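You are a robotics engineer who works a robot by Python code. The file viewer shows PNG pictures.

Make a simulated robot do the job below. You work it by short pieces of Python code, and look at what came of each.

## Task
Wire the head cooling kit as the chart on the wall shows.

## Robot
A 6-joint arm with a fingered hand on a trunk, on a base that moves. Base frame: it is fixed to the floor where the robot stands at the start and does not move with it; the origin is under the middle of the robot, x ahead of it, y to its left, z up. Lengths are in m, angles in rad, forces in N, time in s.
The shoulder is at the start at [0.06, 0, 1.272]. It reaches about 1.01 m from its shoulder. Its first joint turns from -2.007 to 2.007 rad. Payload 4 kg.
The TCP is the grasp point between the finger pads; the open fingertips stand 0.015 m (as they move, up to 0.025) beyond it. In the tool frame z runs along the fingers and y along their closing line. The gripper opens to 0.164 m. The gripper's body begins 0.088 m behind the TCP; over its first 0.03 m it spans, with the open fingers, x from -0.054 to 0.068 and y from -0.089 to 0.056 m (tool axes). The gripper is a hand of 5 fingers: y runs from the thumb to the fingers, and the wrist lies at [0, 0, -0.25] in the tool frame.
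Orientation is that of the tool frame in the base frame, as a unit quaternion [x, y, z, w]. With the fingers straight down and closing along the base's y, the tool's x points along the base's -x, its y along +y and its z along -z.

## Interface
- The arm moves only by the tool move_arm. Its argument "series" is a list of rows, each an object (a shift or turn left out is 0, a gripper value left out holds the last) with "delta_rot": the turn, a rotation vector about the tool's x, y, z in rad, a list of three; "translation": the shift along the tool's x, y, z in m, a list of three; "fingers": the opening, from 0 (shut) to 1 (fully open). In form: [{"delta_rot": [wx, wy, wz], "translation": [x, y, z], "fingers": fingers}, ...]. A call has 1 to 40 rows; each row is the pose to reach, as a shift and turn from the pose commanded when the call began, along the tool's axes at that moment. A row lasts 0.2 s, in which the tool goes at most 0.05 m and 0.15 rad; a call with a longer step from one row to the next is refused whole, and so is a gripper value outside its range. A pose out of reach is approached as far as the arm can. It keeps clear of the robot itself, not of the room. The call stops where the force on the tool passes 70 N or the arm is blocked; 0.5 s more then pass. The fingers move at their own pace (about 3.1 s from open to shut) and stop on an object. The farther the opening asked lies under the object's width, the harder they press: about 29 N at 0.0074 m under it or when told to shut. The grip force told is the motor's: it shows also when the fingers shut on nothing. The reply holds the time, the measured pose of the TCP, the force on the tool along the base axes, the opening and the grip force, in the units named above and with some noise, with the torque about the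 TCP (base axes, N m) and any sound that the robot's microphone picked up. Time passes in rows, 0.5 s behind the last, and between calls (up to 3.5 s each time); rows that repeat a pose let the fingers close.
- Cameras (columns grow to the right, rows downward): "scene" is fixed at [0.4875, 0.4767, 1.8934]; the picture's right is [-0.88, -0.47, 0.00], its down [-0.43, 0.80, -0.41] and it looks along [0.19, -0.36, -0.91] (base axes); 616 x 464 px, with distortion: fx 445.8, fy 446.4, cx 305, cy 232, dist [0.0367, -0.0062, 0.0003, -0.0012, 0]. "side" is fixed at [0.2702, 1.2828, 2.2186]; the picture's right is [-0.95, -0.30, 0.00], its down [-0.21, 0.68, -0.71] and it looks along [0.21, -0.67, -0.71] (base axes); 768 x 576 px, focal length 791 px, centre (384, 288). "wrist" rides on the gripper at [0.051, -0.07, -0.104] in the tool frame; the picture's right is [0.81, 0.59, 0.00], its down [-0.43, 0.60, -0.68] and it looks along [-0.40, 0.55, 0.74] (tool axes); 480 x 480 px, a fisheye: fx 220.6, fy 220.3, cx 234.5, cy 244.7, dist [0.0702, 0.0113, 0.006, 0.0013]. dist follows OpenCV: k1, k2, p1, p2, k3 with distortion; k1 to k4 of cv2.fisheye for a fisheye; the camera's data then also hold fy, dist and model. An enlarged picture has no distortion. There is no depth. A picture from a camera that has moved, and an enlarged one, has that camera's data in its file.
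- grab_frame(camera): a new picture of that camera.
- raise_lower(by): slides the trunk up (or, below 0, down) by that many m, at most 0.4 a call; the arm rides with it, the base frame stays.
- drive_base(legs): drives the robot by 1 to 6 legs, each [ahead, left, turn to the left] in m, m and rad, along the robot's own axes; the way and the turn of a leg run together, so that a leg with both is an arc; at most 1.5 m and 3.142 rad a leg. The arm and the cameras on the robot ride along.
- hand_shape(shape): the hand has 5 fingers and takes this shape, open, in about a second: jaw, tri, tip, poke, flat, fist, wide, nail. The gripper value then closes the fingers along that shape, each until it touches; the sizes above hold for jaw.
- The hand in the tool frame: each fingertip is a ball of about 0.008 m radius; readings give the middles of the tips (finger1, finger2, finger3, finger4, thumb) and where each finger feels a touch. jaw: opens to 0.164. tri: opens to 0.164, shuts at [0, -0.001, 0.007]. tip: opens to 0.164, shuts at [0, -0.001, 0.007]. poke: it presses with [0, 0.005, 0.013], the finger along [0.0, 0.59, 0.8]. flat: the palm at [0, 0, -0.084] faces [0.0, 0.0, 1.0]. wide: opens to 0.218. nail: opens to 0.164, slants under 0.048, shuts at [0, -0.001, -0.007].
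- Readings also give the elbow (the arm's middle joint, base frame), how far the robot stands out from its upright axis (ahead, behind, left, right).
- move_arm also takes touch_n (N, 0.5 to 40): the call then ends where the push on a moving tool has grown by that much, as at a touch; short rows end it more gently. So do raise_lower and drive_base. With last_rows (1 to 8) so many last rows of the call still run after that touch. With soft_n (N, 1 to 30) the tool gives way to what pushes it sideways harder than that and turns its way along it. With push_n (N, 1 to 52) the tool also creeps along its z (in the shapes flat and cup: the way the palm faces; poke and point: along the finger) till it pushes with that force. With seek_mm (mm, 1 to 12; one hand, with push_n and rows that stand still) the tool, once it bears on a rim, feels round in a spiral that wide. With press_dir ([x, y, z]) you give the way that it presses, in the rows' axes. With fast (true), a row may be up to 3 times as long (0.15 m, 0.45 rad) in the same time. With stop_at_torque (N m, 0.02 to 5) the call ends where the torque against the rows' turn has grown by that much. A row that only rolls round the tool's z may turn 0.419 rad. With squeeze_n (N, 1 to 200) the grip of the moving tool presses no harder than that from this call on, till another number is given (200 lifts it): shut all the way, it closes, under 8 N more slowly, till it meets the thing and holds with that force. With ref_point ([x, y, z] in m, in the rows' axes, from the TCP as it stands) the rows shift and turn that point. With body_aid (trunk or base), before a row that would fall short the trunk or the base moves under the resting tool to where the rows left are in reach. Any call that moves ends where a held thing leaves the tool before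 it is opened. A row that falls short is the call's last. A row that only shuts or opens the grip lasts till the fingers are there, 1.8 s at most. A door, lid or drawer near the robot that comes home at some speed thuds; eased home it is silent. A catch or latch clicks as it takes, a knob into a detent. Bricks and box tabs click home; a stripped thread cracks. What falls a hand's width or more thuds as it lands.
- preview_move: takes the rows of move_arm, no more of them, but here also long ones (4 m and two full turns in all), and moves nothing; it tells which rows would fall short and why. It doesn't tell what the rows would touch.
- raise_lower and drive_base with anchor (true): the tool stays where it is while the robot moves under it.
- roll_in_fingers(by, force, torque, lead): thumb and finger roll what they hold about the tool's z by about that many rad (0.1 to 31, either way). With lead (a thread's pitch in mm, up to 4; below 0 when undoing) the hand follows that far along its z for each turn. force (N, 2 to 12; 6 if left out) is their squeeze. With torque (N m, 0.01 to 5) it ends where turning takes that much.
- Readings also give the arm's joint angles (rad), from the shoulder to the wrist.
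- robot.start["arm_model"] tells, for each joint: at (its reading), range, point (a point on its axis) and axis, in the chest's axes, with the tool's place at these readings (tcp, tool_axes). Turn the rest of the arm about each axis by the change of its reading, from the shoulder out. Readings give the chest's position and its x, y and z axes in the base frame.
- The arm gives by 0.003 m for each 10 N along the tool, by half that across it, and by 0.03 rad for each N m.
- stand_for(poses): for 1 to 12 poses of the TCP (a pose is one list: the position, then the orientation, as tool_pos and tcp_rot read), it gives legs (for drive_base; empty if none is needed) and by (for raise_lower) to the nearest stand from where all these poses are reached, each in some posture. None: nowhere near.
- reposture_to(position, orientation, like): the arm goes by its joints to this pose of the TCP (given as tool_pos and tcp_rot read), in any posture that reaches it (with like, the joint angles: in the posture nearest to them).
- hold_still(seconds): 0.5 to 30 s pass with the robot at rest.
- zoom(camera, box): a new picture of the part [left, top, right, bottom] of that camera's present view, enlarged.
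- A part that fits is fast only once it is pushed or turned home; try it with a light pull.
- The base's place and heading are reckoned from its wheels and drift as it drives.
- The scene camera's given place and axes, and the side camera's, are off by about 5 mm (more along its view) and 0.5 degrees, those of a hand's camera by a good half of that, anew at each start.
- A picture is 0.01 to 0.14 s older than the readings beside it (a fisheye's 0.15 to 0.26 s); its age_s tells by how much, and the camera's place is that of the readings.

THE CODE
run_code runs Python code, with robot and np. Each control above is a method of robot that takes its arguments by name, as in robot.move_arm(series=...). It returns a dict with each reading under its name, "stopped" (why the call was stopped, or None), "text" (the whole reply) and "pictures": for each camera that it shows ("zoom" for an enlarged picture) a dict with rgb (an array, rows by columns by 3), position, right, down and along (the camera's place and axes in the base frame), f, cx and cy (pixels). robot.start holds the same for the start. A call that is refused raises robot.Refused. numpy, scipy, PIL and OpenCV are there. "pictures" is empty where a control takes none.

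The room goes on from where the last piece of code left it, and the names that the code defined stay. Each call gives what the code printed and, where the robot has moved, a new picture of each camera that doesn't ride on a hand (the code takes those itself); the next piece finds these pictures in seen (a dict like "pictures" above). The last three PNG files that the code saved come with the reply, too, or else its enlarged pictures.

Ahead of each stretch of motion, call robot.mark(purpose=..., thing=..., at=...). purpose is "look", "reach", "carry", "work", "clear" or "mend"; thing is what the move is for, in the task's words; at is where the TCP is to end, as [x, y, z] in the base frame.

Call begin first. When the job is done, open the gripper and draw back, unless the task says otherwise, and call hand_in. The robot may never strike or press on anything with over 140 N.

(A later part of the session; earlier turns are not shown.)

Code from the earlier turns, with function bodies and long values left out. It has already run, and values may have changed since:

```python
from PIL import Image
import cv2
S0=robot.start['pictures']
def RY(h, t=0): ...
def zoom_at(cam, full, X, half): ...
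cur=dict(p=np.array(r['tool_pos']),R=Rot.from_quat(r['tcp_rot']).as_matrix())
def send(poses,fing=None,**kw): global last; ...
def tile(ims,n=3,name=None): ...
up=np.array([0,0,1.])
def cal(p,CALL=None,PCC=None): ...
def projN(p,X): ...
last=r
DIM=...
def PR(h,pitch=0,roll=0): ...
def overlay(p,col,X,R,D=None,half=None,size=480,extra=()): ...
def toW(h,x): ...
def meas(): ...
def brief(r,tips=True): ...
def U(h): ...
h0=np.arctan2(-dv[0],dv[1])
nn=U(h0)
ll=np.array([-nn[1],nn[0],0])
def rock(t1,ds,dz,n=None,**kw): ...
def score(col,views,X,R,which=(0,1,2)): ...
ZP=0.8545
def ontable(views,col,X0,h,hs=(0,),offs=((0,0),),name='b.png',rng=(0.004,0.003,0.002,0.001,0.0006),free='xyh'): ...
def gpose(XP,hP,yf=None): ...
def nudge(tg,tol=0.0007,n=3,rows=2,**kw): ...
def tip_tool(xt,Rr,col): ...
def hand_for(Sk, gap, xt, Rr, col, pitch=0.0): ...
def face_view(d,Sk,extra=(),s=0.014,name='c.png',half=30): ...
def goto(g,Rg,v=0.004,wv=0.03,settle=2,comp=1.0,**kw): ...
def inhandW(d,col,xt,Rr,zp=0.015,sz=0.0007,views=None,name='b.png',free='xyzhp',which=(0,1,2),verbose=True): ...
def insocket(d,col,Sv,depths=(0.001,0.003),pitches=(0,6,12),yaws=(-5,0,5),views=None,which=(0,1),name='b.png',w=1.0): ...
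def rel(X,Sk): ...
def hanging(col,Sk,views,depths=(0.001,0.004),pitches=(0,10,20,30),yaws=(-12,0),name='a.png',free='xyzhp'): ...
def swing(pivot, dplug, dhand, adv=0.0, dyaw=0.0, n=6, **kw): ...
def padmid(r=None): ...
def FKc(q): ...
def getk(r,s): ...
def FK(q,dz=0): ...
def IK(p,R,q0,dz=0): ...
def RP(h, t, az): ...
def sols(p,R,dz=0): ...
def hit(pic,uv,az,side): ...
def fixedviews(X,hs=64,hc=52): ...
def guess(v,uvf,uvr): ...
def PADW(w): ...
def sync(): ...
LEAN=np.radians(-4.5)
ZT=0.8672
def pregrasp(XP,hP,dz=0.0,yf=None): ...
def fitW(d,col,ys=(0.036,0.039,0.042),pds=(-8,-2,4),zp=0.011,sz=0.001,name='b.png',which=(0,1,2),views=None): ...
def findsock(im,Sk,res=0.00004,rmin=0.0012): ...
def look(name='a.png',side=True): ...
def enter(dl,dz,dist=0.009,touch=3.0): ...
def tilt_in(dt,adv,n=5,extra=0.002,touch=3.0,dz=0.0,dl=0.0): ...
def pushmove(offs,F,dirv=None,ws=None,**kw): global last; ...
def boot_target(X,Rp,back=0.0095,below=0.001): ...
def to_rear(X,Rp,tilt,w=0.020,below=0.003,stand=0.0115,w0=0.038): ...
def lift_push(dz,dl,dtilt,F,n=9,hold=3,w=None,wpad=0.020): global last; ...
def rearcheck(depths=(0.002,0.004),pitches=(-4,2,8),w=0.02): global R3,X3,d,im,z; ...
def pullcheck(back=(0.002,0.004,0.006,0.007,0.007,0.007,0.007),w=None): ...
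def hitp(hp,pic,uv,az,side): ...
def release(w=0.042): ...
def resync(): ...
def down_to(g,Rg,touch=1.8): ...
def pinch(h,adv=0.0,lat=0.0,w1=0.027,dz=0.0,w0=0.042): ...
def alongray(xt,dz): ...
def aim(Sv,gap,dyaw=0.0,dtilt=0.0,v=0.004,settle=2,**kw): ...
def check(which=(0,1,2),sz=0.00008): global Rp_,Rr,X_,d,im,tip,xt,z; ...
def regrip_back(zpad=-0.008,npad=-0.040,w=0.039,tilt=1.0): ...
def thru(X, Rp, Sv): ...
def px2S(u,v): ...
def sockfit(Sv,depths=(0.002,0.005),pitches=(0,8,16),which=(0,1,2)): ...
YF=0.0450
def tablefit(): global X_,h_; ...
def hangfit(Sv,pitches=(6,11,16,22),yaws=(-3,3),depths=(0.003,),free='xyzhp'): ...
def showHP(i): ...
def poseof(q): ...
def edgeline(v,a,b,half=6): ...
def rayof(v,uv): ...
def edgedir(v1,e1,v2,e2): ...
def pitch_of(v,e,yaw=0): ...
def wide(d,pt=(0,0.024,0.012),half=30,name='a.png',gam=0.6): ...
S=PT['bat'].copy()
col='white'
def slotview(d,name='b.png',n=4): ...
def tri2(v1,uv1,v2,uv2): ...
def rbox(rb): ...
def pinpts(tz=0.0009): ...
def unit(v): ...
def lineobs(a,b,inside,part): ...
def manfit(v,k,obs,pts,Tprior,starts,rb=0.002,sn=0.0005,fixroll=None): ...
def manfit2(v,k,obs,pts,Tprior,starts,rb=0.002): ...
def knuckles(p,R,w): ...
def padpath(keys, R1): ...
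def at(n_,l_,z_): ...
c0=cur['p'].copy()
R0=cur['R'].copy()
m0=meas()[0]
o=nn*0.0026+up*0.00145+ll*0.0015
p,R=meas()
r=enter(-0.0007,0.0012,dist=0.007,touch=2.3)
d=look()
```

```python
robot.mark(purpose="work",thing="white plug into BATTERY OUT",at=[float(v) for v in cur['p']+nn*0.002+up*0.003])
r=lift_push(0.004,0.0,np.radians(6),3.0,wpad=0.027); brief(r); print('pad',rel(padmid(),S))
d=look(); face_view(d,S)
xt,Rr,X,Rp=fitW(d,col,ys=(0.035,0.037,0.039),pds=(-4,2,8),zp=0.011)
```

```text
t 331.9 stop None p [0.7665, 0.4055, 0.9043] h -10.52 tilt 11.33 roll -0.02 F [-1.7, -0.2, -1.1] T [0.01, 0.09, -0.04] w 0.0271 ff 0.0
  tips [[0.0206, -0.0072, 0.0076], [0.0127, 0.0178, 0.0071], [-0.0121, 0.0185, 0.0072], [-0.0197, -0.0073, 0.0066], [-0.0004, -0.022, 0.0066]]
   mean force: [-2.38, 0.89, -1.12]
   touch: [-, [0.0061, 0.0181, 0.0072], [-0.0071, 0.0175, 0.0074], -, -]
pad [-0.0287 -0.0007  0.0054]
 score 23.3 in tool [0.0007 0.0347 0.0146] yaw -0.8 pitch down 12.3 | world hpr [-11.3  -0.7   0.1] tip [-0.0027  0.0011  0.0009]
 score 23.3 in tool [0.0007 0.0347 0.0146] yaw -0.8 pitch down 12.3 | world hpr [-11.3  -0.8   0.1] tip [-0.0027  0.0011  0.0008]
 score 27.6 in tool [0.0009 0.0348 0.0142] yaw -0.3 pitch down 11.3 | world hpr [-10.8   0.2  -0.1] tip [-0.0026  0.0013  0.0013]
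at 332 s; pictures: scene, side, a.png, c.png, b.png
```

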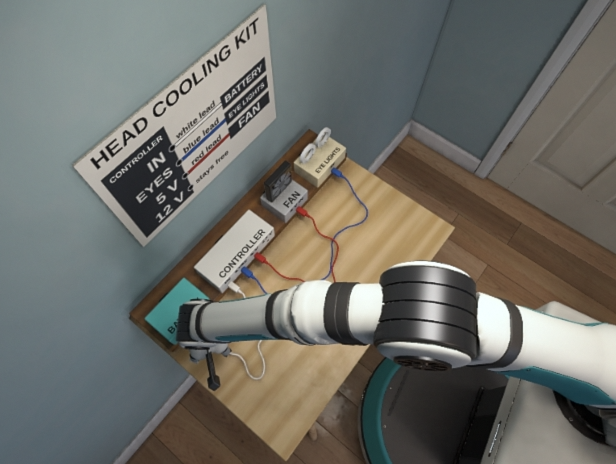

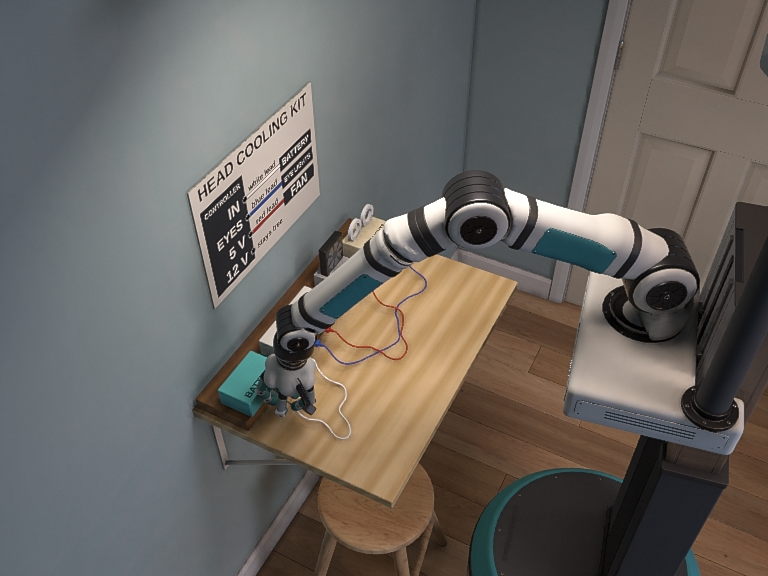

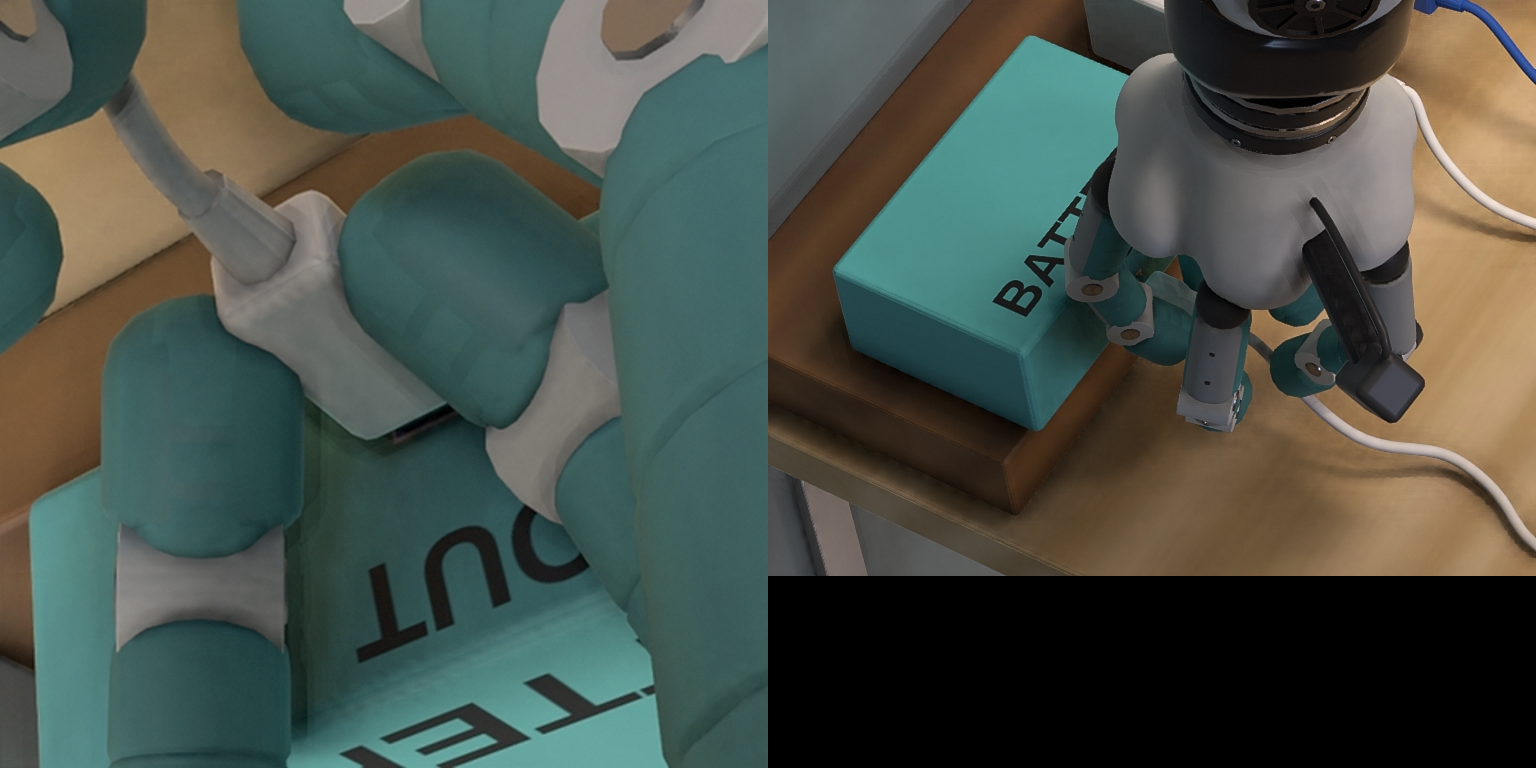

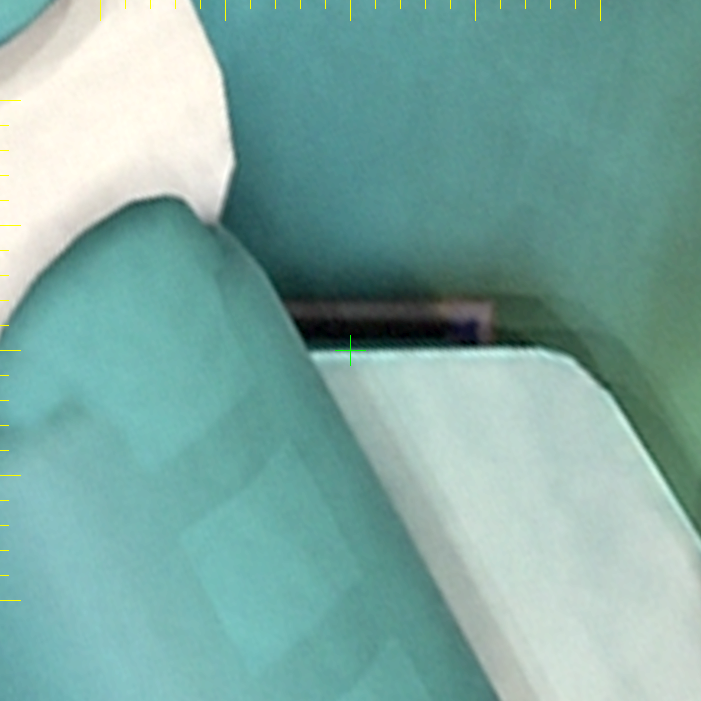

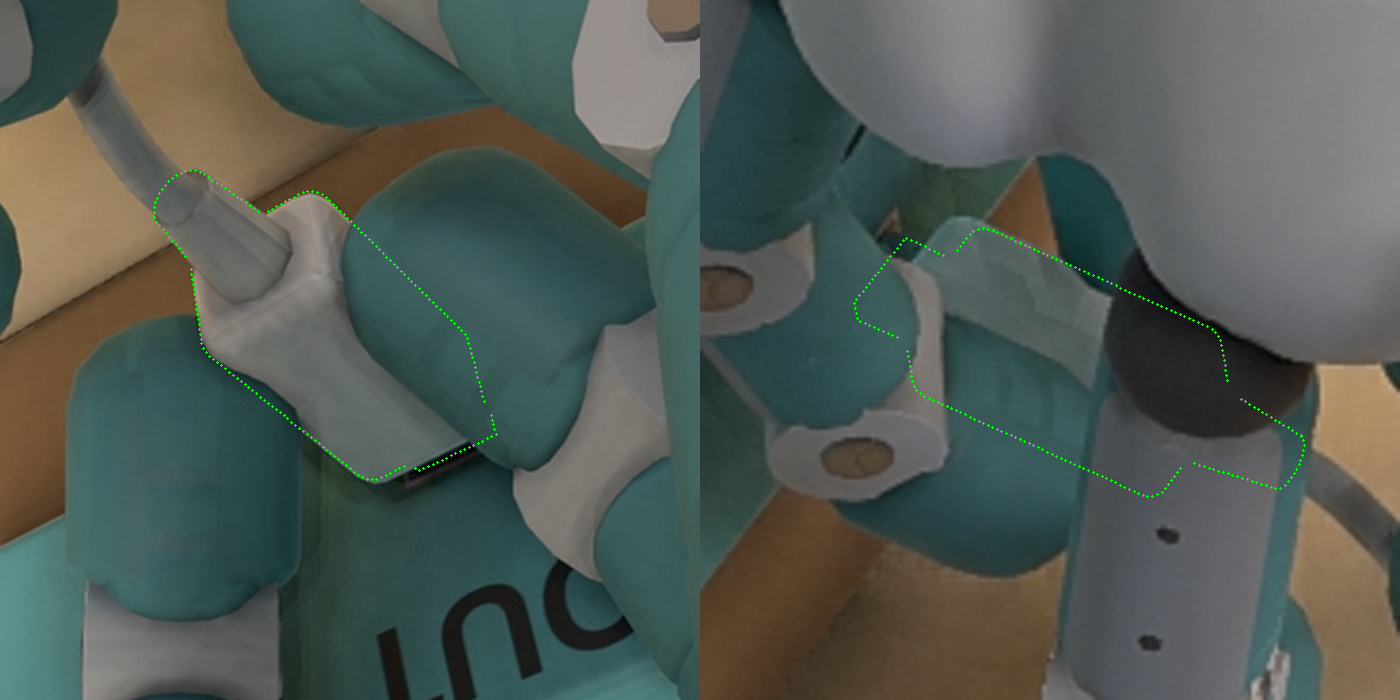

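```python
p,R=d['rd']['p'],d['rd']['R']; P0=p+R@PADW(0.027); print('P0',rel(P0,S))
Ttip=X+Rp[:,0]*DIM[col]['pin']
l0=rel(P0,S)[1]
R1=RY(h0,np.radians(2))
keys=[(P0+nn*0.0012,0,0.0335),(P0+nn*0.0008,0,0.041),(P0-nn*0.0025,0.1,0.042),(at(-0.0365,l0,0.0035),0.5,0.042),(at(-0.041,l0,0.0),0.88,0.042),(at(-0.042,l0,-0.002),1,0.042)]
ps,fg=padpath(keys,R1)
robot.mark(purpose="reach",thing="rear of the white plug at BATTERY OUT",at=[float(v) for v in ps[-1][0]])
r=send(ps,fing=fg); brief(r); print('pad',rel(padmid(),S))
d=look(); face_view(d,S); wide(d,half=60,name='b.png')
```

```text
P0 [-0.0278  0.0006  0.0049]
knuckle clearance mm [np.float64(-0.3), np.float64(1.0), np.float64(3.7), np.float64(6.9), np.float64(8.6), np.float64(8.8)]
t 333.6 stop None p [0.75, 0.4096, 0.902] h -10.55 tilt 2.11 roll 0.03 F [-0.5, -0.2, -0.4] T [-0.04, 0.01, -0.02] w 0.0413 ff 0.0
  tips [[0.0263, -0.0093, 0.0067], [0.0165, 0.0255, 0.0069], [-0.0168, 0.0258, 0.0064], [-0.0273, -0.0095, 0.0061], [0.0004, -0.0287, 0.0067]]
pad [-0.039  -0.0001  0.0008]
at 334 s; pictures: scene, side, a.png, c.png, b.png
```

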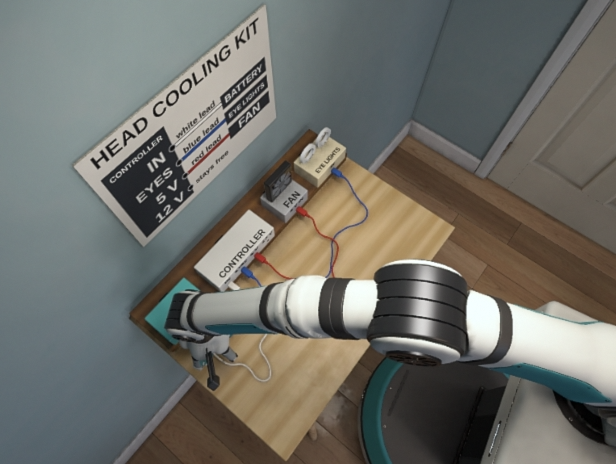

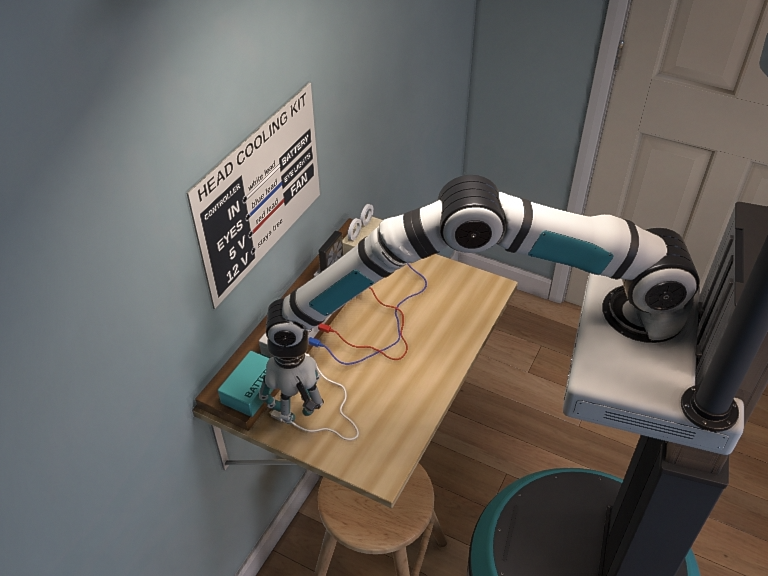

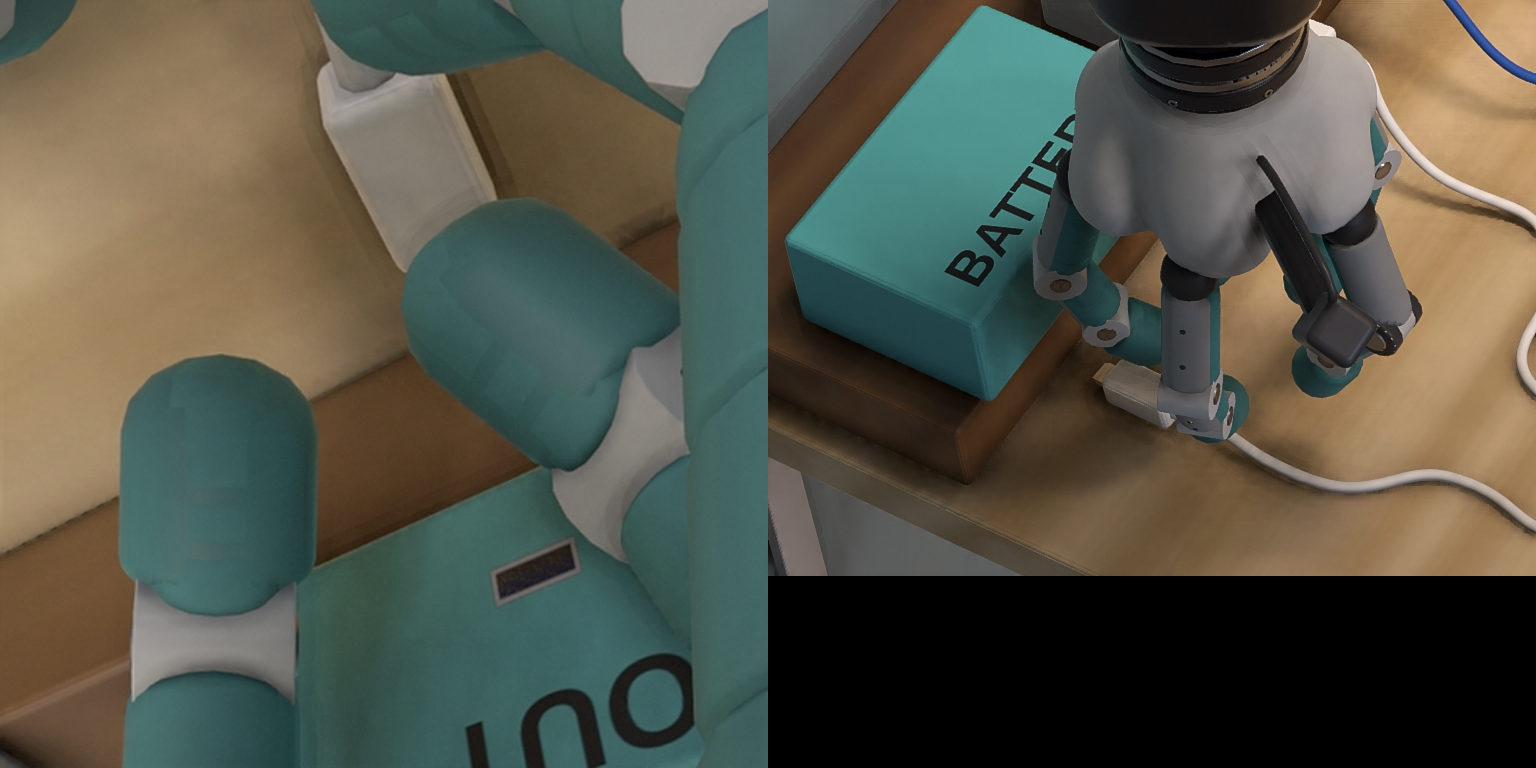

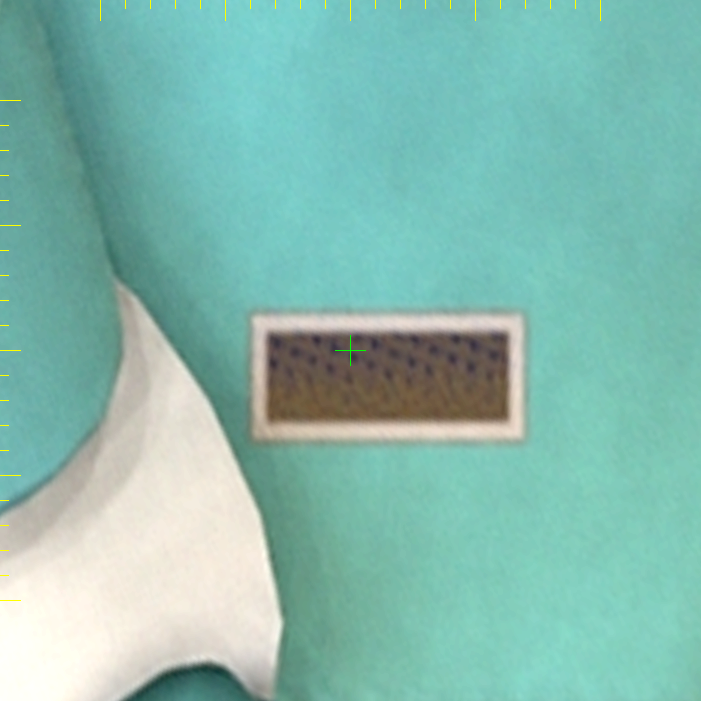

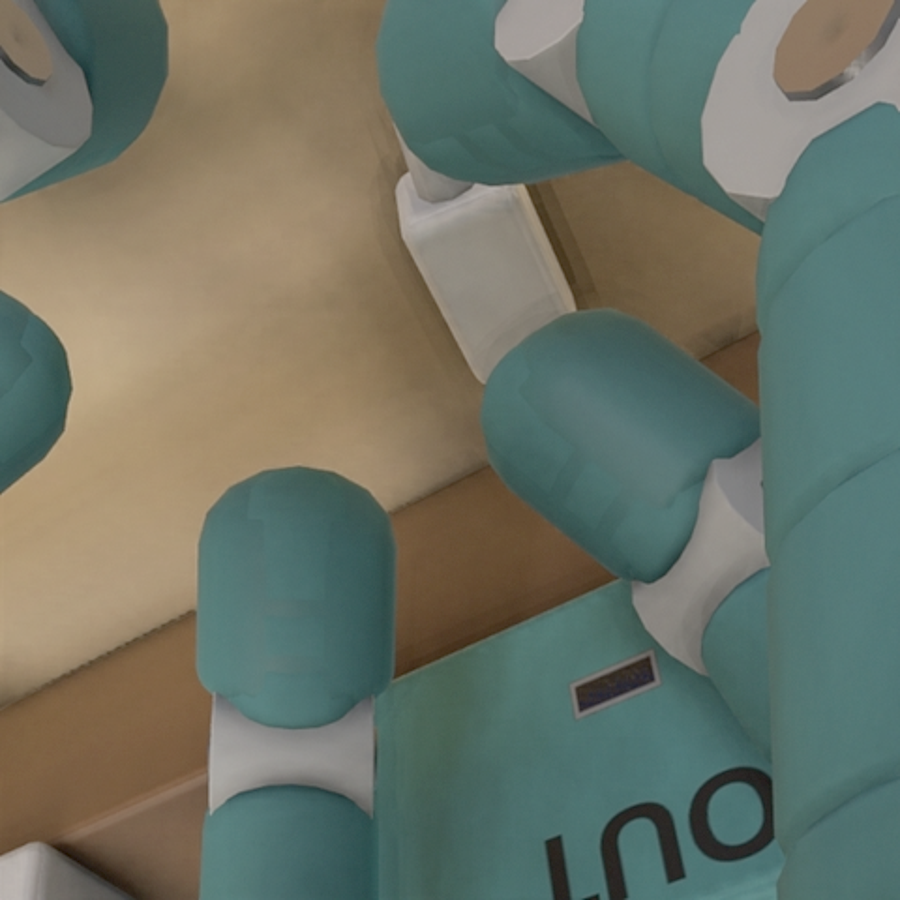

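```python
print(LEAN,np.degrees(LEAN),YF,ZT,ZP, S[2]-0.0465)
for f in (enter,pinch,padpath,knuckles,fitW,look): print(f.__name__,f.__code__.co_filename)
names=[k for k,v in globals().items() if callable(v) and hasattr(v,'__code__') and not k.startswith('_') and v.__code__.co_filename[:5]==enter.__code__.co_filename[:5]]
print([(k,globals()[k].__code__.co_filename) for k in names])
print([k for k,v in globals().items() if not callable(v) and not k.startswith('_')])
```

```text
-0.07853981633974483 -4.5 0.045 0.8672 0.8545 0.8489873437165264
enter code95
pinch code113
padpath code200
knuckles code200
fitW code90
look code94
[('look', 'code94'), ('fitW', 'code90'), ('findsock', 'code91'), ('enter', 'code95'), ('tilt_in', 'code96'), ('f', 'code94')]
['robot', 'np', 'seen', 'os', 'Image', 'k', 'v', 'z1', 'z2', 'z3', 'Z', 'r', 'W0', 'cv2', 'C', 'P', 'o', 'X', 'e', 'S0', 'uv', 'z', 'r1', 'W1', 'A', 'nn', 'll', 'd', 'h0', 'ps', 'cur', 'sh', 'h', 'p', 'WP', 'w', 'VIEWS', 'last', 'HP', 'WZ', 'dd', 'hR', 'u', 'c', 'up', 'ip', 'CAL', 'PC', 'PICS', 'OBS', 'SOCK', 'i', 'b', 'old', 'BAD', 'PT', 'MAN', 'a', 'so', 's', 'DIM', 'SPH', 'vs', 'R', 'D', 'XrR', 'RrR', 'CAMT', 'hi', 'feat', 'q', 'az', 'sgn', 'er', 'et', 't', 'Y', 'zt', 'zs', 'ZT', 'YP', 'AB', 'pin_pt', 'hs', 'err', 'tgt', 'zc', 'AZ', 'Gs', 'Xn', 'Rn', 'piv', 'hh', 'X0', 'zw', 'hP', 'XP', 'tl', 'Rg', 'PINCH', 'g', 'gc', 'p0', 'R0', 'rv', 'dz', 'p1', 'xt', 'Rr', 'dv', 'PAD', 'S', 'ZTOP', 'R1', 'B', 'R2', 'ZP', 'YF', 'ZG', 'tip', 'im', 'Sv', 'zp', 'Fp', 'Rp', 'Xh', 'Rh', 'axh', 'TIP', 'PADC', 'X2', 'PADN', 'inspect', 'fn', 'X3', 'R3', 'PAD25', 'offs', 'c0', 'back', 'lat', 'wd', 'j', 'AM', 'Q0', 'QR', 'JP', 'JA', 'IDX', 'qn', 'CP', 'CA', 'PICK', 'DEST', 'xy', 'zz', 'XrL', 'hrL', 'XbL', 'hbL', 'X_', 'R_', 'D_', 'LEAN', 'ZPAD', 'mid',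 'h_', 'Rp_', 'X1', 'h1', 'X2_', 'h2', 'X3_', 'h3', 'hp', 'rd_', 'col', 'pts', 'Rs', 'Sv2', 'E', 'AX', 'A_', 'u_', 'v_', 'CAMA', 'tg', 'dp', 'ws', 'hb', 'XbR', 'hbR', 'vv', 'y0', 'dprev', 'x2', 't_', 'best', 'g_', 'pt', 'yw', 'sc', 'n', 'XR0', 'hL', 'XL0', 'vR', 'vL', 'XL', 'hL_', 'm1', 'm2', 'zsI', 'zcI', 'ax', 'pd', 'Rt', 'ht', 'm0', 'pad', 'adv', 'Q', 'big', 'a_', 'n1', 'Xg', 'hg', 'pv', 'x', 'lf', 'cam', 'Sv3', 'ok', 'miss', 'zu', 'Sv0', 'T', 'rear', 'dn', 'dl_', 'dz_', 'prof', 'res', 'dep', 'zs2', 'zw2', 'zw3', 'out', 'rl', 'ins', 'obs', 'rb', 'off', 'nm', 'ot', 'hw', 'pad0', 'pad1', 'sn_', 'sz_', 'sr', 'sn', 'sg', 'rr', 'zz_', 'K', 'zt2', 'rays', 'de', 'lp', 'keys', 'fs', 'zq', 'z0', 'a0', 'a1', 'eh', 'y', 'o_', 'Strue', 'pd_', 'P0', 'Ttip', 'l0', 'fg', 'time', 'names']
at 334 s; pictures: none, as the robot has not moved
```

```python
import linecache
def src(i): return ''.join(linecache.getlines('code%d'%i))
N=[i for i in range(1,300) if src(i)]; print(N[0],N[-1])
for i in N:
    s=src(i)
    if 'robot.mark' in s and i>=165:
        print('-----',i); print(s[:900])
```

```text
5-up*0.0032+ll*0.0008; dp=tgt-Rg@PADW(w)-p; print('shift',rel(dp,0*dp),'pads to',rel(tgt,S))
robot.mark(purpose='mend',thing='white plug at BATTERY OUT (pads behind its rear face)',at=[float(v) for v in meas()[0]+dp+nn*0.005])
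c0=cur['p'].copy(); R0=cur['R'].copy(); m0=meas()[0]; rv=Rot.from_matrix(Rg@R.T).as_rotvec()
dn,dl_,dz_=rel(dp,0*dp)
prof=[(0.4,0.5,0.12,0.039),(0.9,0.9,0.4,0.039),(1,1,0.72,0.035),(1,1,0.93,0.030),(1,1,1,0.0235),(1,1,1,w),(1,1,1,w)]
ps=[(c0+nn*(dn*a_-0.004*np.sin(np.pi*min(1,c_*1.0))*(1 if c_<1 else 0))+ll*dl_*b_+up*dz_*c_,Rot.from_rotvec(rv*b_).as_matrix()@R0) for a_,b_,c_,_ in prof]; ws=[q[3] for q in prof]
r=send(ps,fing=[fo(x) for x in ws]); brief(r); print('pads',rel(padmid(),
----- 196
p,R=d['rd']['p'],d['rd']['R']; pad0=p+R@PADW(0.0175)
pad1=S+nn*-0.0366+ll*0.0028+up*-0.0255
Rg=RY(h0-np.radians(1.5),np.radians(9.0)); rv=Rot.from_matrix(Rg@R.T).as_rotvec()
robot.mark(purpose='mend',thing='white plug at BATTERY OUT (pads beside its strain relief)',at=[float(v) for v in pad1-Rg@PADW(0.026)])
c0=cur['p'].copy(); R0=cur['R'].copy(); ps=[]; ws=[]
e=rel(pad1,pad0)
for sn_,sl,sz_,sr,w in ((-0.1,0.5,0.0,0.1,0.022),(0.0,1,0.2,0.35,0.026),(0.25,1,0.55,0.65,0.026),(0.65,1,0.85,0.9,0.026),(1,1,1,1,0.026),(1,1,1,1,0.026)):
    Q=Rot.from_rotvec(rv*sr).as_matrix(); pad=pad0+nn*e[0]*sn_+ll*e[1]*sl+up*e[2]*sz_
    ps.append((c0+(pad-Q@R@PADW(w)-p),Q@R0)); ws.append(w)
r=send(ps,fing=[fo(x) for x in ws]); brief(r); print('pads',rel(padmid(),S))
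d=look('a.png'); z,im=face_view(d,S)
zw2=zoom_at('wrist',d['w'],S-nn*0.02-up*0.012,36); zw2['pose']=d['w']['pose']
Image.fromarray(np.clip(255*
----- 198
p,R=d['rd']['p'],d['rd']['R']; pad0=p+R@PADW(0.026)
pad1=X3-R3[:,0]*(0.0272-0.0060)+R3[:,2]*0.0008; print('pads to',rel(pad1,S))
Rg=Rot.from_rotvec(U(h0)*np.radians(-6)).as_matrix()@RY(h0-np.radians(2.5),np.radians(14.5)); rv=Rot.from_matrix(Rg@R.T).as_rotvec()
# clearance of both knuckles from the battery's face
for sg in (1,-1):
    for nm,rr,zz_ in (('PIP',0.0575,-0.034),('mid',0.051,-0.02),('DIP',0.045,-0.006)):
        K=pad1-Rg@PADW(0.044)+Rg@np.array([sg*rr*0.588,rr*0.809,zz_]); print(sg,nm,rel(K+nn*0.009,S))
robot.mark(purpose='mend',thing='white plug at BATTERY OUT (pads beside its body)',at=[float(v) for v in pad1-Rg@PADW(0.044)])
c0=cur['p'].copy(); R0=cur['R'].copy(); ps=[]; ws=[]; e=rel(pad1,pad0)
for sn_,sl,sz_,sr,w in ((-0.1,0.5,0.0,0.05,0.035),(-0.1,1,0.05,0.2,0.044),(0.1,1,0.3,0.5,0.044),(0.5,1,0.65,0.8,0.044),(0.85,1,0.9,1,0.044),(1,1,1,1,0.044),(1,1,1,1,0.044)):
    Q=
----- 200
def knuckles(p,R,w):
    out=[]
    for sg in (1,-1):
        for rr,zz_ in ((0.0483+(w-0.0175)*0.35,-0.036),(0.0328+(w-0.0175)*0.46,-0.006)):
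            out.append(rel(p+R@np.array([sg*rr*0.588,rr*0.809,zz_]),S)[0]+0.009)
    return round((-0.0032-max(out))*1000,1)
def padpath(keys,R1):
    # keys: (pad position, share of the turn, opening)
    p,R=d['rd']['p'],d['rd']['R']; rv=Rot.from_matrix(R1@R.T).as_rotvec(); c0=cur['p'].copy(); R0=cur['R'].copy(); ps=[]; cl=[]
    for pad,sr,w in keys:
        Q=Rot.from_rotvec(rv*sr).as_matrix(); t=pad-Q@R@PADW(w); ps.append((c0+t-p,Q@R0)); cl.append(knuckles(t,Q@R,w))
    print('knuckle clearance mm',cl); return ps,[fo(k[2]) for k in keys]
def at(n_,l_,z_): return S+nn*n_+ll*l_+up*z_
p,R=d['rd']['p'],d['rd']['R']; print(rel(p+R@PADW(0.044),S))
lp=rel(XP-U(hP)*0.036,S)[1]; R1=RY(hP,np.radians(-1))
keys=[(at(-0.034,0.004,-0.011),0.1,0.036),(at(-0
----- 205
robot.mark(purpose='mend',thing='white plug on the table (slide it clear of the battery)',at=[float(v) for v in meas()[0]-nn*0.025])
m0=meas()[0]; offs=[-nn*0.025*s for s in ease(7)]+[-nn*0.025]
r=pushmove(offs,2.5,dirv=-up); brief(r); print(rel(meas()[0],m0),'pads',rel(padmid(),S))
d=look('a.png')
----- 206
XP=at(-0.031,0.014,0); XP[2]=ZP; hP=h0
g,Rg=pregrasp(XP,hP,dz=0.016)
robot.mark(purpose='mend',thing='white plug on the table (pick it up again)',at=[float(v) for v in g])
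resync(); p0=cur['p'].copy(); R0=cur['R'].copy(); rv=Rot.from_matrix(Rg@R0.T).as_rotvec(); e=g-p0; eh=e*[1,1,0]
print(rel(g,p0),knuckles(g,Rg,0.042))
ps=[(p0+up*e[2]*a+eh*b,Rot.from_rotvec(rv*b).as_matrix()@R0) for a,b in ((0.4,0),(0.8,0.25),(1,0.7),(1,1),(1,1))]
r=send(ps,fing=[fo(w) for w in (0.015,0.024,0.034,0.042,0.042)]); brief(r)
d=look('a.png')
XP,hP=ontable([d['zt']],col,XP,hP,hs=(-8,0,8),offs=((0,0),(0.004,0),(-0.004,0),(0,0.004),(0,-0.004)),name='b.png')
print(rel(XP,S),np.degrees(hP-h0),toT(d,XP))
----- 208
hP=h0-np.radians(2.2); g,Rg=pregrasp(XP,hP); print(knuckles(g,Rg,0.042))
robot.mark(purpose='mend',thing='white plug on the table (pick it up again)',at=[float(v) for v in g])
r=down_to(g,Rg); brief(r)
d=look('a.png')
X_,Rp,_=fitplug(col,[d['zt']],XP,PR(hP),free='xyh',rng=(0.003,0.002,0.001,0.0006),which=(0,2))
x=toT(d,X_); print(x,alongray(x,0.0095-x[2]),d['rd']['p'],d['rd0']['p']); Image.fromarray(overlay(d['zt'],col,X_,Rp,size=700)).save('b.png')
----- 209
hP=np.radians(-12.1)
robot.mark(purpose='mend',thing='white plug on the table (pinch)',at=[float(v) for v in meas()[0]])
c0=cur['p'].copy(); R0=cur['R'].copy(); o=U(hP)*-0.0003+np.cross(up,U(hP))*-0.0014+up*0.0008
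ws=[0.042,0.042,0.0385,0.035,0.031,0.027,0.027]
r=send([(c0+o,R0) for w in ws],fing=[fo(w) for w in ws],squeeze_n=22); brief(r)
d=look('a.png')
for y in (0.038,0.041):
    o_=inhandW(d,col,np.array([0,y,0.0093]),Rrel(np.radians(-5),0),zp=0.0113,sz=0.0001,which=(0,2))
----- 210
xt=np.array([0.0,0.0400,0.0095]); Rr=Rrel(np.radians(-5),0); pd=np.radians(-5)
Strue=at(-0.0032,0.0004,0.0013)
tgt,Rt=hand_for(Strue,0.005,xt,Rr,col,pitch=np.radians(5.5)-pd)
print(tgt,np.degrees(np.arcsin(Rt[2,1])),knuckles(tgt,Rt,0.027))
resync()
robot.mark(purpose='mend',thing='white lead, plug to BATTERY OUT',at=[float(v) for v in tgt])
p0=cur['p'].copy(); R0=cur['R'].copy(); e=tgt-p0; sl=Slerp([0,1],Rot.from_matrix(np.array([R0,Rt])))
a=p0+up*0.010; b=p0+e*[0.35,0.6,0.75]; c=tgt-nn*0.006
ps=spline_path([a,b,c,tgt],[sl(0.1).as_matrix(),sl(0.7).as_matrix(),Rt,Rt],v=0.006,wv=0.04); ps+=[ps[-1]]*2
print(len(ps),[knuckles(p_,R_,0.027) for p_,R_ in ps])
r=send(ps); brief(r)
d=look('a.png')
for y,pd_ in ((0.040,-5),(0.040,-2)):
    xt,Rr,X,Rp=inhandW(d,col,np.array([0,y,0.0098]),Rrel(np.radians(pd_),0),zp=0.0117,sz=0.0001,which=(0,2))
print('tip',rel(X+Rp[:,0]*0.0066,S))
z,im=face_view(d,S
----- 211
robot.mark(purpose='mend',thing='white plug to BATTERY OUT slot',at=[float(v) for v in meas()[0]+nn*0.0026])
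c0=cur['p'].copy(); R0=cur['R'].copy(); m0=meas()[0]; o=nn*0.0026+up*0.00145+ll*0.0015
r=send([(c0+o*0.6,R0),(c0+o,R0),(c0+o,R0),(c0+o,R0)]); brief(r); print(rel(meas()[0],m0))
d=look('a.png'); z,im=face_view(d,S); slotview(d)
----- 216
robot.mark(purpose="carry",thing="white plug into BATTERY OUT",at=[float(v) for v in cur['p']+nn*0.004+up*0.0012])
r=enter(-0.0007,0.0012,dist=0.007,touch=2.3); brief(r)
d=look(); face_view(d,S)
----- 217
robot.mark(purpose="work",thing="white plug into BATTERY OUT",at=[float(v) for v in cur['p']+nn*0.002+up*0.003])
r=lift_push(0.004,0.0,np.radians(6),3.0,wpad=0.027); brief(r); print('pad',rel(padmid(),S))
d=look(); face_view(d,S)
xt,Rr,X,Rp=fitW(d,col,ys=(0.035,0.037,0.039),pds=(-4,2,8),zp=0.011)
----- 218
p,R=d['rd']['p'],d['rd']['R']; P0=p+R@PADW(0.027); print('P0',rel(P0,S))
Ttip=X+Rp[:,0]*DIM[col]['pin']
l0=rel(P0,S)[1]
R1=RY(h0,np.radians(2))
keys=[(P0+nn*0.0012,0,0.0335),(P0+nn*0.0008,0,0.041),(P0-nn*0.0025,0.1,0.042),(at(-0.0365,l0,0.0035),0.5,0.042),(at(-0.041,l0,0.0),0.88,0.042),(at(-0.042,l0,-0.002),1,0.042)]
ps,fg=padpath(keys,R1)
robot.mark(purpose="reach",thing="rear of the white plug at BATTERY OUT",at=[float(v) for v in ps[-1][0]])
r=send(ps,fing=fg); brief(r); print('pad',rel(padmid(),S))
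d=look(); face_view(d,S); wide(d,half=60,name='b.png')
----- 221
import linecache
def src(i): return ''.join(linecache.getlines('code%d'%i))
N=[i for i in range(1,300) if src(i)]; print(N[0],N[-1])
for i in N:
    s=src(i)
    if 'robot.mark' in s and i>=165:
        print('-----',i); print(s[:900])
at 334 s; pictures: none, as the robot has not moved
```

```python
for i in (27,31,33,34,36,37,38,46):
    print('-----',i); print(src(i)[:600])
d=look(None)
X0=at(-0.025,0.008,0); X0[2]=ZP
zs=zoom_at('side',S0['side'],X0-nn*0.02,64); zc=zoom_at('scene',S0['scene'],X0-nn*0.02,52)
zw=zoom_at('wrist',d['w'],X0-nn*0.015,60); zw['pose']=d['w']['pose']
XP,hP=ontable([zw,zs],col,X0,h0,hs=(-10,0,10),offs=((0,0),(0.005,0),(-0.005,0),(0,0.005),(0,-0.005)),name='b.png')
print(rel(XP,S),np.degrees(hP-h0))
tile([zs['rgb'],zc['rgb'],zw['rgb']],3,'a.png')
```

```text
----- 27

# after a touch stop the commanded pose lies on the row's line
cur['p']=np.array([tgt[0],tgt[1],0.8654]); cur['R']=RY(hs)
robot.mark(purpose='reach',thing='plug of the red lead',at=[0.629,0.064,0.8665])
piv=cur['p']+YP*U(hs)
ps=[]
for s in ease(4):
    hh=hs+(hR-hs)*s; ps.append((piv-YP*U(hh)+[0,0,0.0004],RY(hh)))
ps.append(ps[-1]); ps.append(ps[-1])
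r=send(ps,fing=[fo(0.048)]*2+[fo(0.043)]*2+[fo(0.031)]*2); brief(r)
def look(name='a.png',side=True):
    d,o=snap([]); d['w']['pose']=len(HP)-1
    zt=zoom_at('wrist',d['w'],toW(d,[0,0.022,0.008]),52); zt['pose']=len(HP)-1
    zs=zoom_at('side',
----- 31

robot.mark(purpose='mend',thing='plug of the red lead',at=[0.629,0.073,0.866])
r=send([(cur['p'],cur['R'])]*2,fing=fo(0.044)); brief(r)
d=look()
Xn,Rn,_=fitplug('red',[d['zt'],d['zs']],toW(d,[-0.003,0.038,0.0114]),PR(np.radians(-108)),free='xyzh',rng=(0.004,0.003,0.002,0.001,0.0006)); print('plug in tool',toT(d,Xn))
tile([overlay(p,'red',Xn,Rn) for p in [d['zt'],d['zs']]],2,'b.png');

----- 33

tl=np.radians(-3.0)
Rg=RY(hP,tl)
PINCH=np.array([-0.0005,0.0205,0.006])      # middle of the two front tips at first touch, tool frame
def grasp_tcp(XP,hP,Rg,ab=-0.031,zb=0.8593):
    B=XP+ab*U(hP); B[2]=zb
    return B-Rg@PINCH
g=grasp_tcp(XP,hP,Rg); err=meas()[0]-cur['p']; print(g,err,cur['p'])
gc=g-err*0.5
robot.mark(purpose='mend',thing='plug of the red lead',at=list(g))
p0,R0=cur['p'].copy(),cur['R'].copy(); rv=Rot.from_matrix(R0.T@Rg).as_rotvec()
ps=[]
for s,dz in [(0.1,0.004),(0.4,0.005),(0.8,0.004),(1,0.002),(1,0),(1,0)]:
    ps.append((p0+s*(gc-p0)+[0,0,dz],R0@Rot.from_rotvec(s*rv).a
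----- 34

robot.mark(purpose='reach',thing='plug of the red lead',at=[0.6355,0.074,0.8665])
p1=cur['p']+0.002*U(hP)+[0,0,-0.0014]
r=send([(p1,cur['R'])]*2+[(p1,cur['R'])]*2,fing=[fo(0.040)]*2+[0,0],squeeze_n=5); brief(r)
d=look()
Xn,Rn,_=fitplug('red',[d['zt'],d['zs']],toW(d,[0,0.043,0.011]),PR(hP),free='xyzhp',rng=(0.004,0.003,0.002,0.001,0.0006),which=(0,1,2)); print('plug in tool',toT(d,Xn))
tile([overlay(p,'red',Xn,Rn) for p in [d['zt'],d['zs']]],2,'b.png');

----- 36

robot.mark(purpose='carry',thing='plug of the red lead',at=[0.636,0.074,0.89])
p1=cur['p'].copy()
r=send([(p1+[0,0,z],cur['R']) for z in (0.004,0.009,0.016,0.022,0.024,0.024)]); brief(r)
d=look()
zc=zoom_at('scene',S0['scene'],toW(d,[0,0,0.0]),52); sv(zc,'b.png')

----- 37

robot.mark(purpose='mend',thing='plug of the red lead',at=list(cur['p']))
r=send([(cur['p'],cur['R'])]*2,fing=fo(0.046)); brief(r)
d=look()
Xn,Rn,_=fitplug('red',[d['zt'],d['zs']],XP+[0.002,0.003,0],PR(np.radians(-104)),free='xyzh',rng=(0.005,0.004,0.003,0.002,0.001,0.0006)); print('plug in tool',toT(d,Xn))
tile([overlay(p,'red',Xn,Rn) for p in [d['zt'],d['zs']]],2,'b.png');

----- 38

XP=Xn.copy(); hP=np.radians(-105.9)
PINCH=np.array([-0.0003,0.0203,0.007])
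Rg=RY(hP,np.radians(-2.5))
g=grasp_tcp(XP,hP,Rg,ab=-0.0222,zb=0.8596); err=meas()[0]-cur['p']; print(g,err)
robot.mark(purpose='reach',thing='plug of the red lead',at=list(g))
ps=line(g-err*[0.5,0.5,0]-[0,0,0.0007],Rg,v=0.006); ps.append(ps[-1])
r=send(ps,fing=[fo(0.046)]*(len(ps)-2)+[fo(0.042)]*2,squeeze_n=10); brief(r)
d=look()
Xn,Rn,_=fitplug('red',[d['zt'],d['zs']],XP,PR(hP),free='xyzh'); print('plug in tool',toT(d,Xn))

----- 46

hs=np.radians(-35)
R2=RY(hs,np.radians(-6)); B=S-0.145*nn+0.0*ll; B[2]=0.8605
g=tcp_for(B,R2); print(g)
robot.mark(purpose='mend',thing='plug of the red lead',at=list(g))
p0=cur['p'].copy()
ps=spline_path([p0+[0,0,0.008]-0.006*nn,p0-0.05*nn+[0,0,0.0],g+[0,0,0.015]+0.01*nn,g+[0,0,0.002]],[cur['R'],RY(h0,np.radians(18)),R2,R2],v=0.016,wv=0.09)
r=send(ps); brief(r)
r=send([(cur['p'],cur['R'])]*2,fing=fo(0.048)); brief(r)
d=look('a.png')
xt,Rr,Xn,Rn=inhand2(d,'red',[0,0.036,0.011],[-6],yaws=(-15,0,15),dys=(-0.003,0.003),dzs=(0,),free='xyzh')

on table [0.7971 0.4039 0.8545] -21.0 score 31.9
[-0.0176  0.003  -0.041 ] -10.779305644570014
at 334 s; pictures: b.png
```

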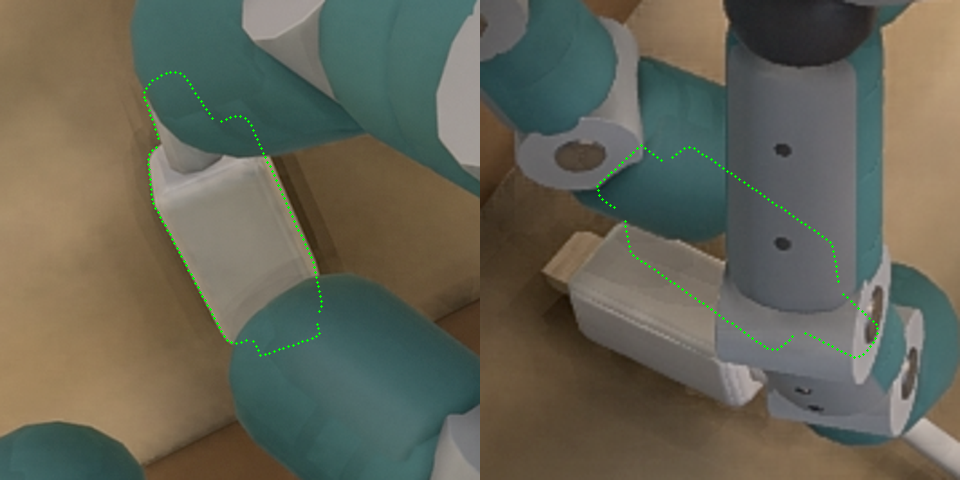

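```python
zs=zoom_at('side',S0['side'],XP-nn*0.02,64); zc=zoom_at('scene',S0['scene'],XP-nn*0.02,40)
def big(p,n=760,g=0.75): return (255*(np.array(Image.fromarray(p['rgb']).resize((n,int(n*p['rgb'].shape[0]/p['rgb'].shape[1])),Image.BICUBIC))/255.)**g).astype(np.uint8)
Image.fromarray(np.hstack([big(zs)[:570],big(zc)[:570]])).save('a.png')
Image.fromarray(big(zw,900)).save('c.png')
Xs,hs_=ontable([zs],col,at(-0.018,0.015,0),h0,hs=(-10,0,10),offs=((0,0),(0.005,0),(-0.005,0),(0,0.005),(0,-0.005)),name=None)
print(rel(Xs,S),np.degrees(hs_-h0))
tile([overlay(v,col,Xs,PR(hs_),size=500) for v in (zw,zs,zc)],3,'b.png')
print(d['rd']['p'],d['rd0']['p'],cal(zw)['position'],zw['position'])
```

```text
on table [0.7998 0.4177 0.8545] -11.7 score 17.6
[-0.0174  0.017  -0.041 ] -1.423815291592679
[0.7495 0.4092 0.9007] [0.75   0.4096 0.902 ] [0.6869 0.4747 1.0023] [0.686  0.4732 1.0008]
at 334 s; pictures: a.png, c.png, b.png
```

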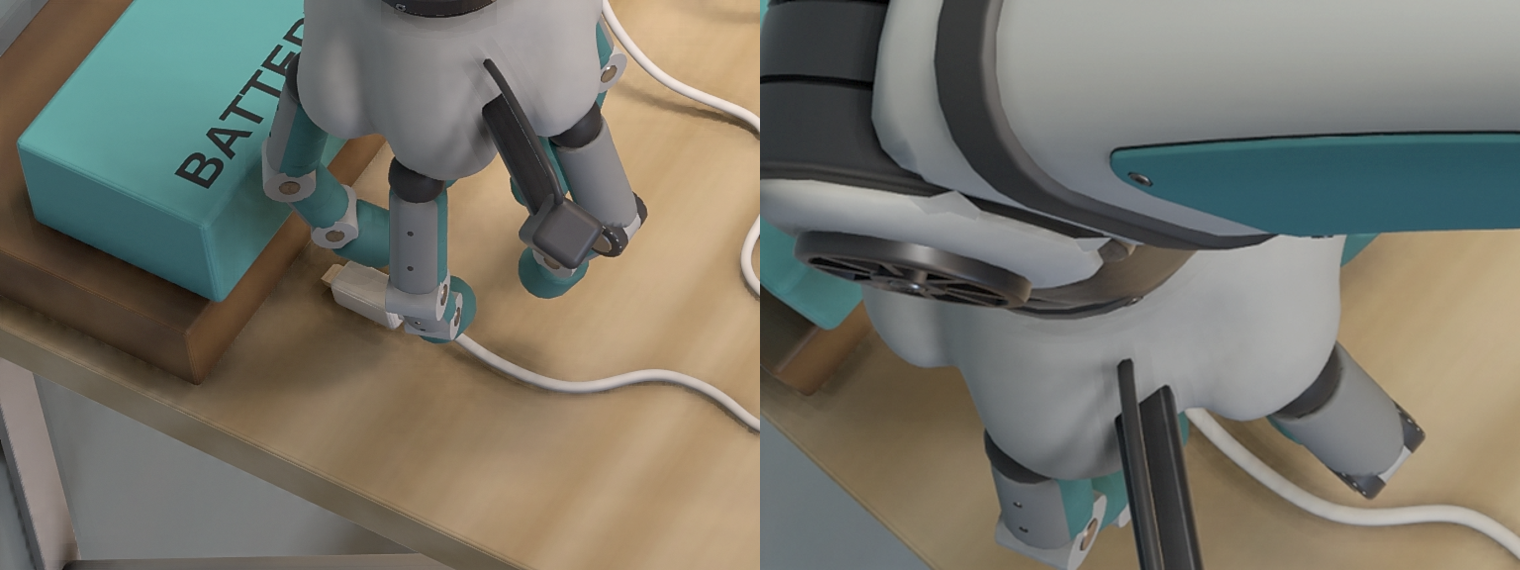

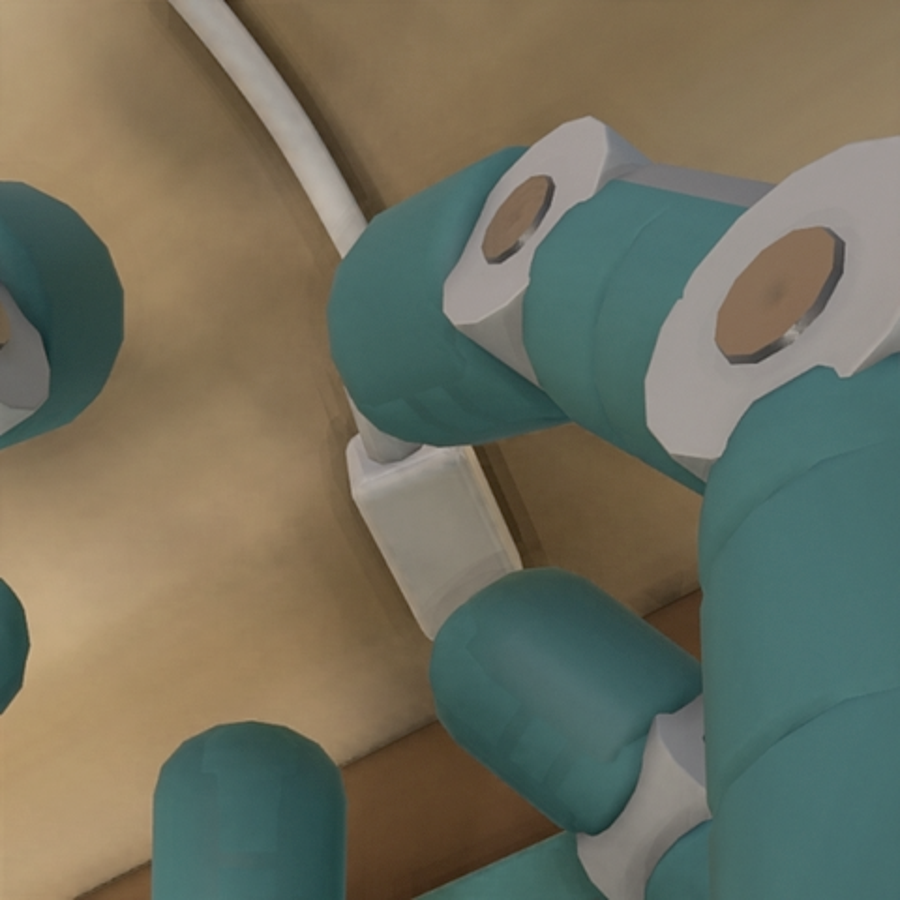

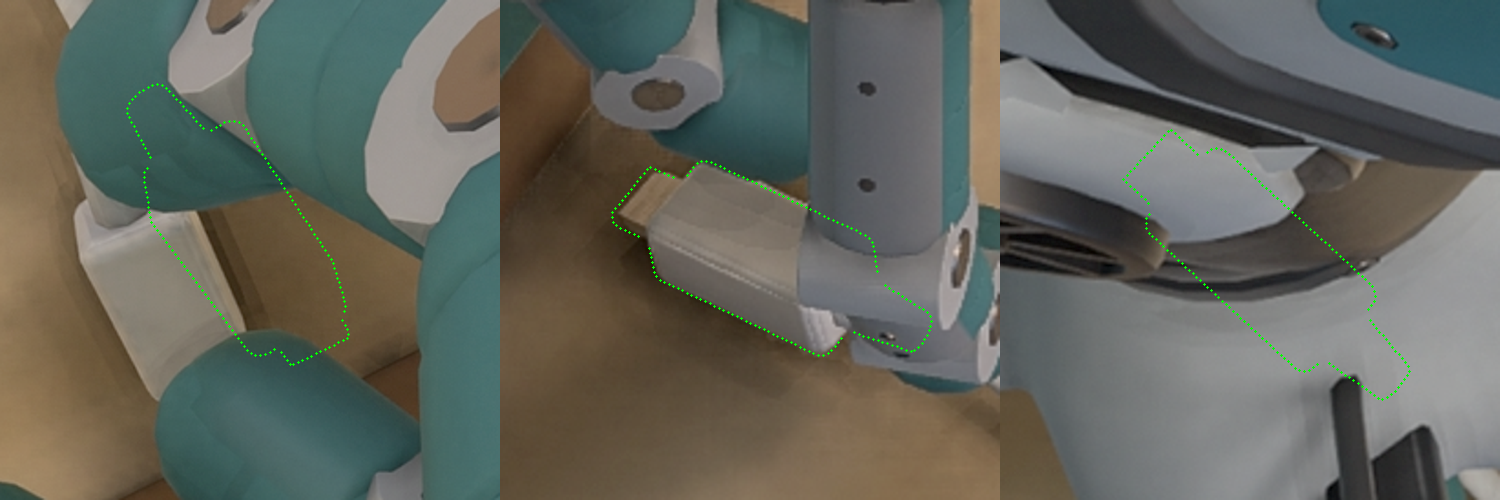

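```python
def drawpts(p,pts,n=900):
    A=big(p,n); k=n/p['rgb'].shape[1]; q=cal(p)
    for nm,Y in pts:
        u=projN(q,Y); c=(int((u[0]+.5)*k),int((u[1]+.5)*k)); cv2.drawMarker(A,c,(255,255,0),cv2.MARKER_CROSS,14,1); cv2.putText(A,nm,(c[0]+4,c[1]-4),0,0.45,(255,0,0),1)
    return A
tips=[(('f1','f2','f3','f4','th')[i],toW(d,t)) for i,t in enumerate(last['fingertips'])]
c=cal(zw)['position']; M=XP-U(hP)*0.0136; v=(M-c)/(c[2]-M[2])
rayp=[('%d'%(1000*h),M-v*h) for h in (-0.02,-0.01,0,0.01,0.02,0.03,0.04)]
pts=tips+rayp+[('S',at(-0.0032,0.0004,0.0013))]
Image.fromarray(drawpts(zs,pts,1200)).save('a.png')
zw2=zoom_at('wrist',d['w'],toW(d,[0,0.02,0.01]),90); zw2['pose']=d['w']['pose']
Image.fromarray(drawpts(zw2,tips+[('S',at(-0.0032,0.0004,0.0013)),('W',M),('Sd',Xs-U(hs_)*0.0136)],900)).save('b.png')
```

```text
at 334 s; pictures: a.png, b.png
```

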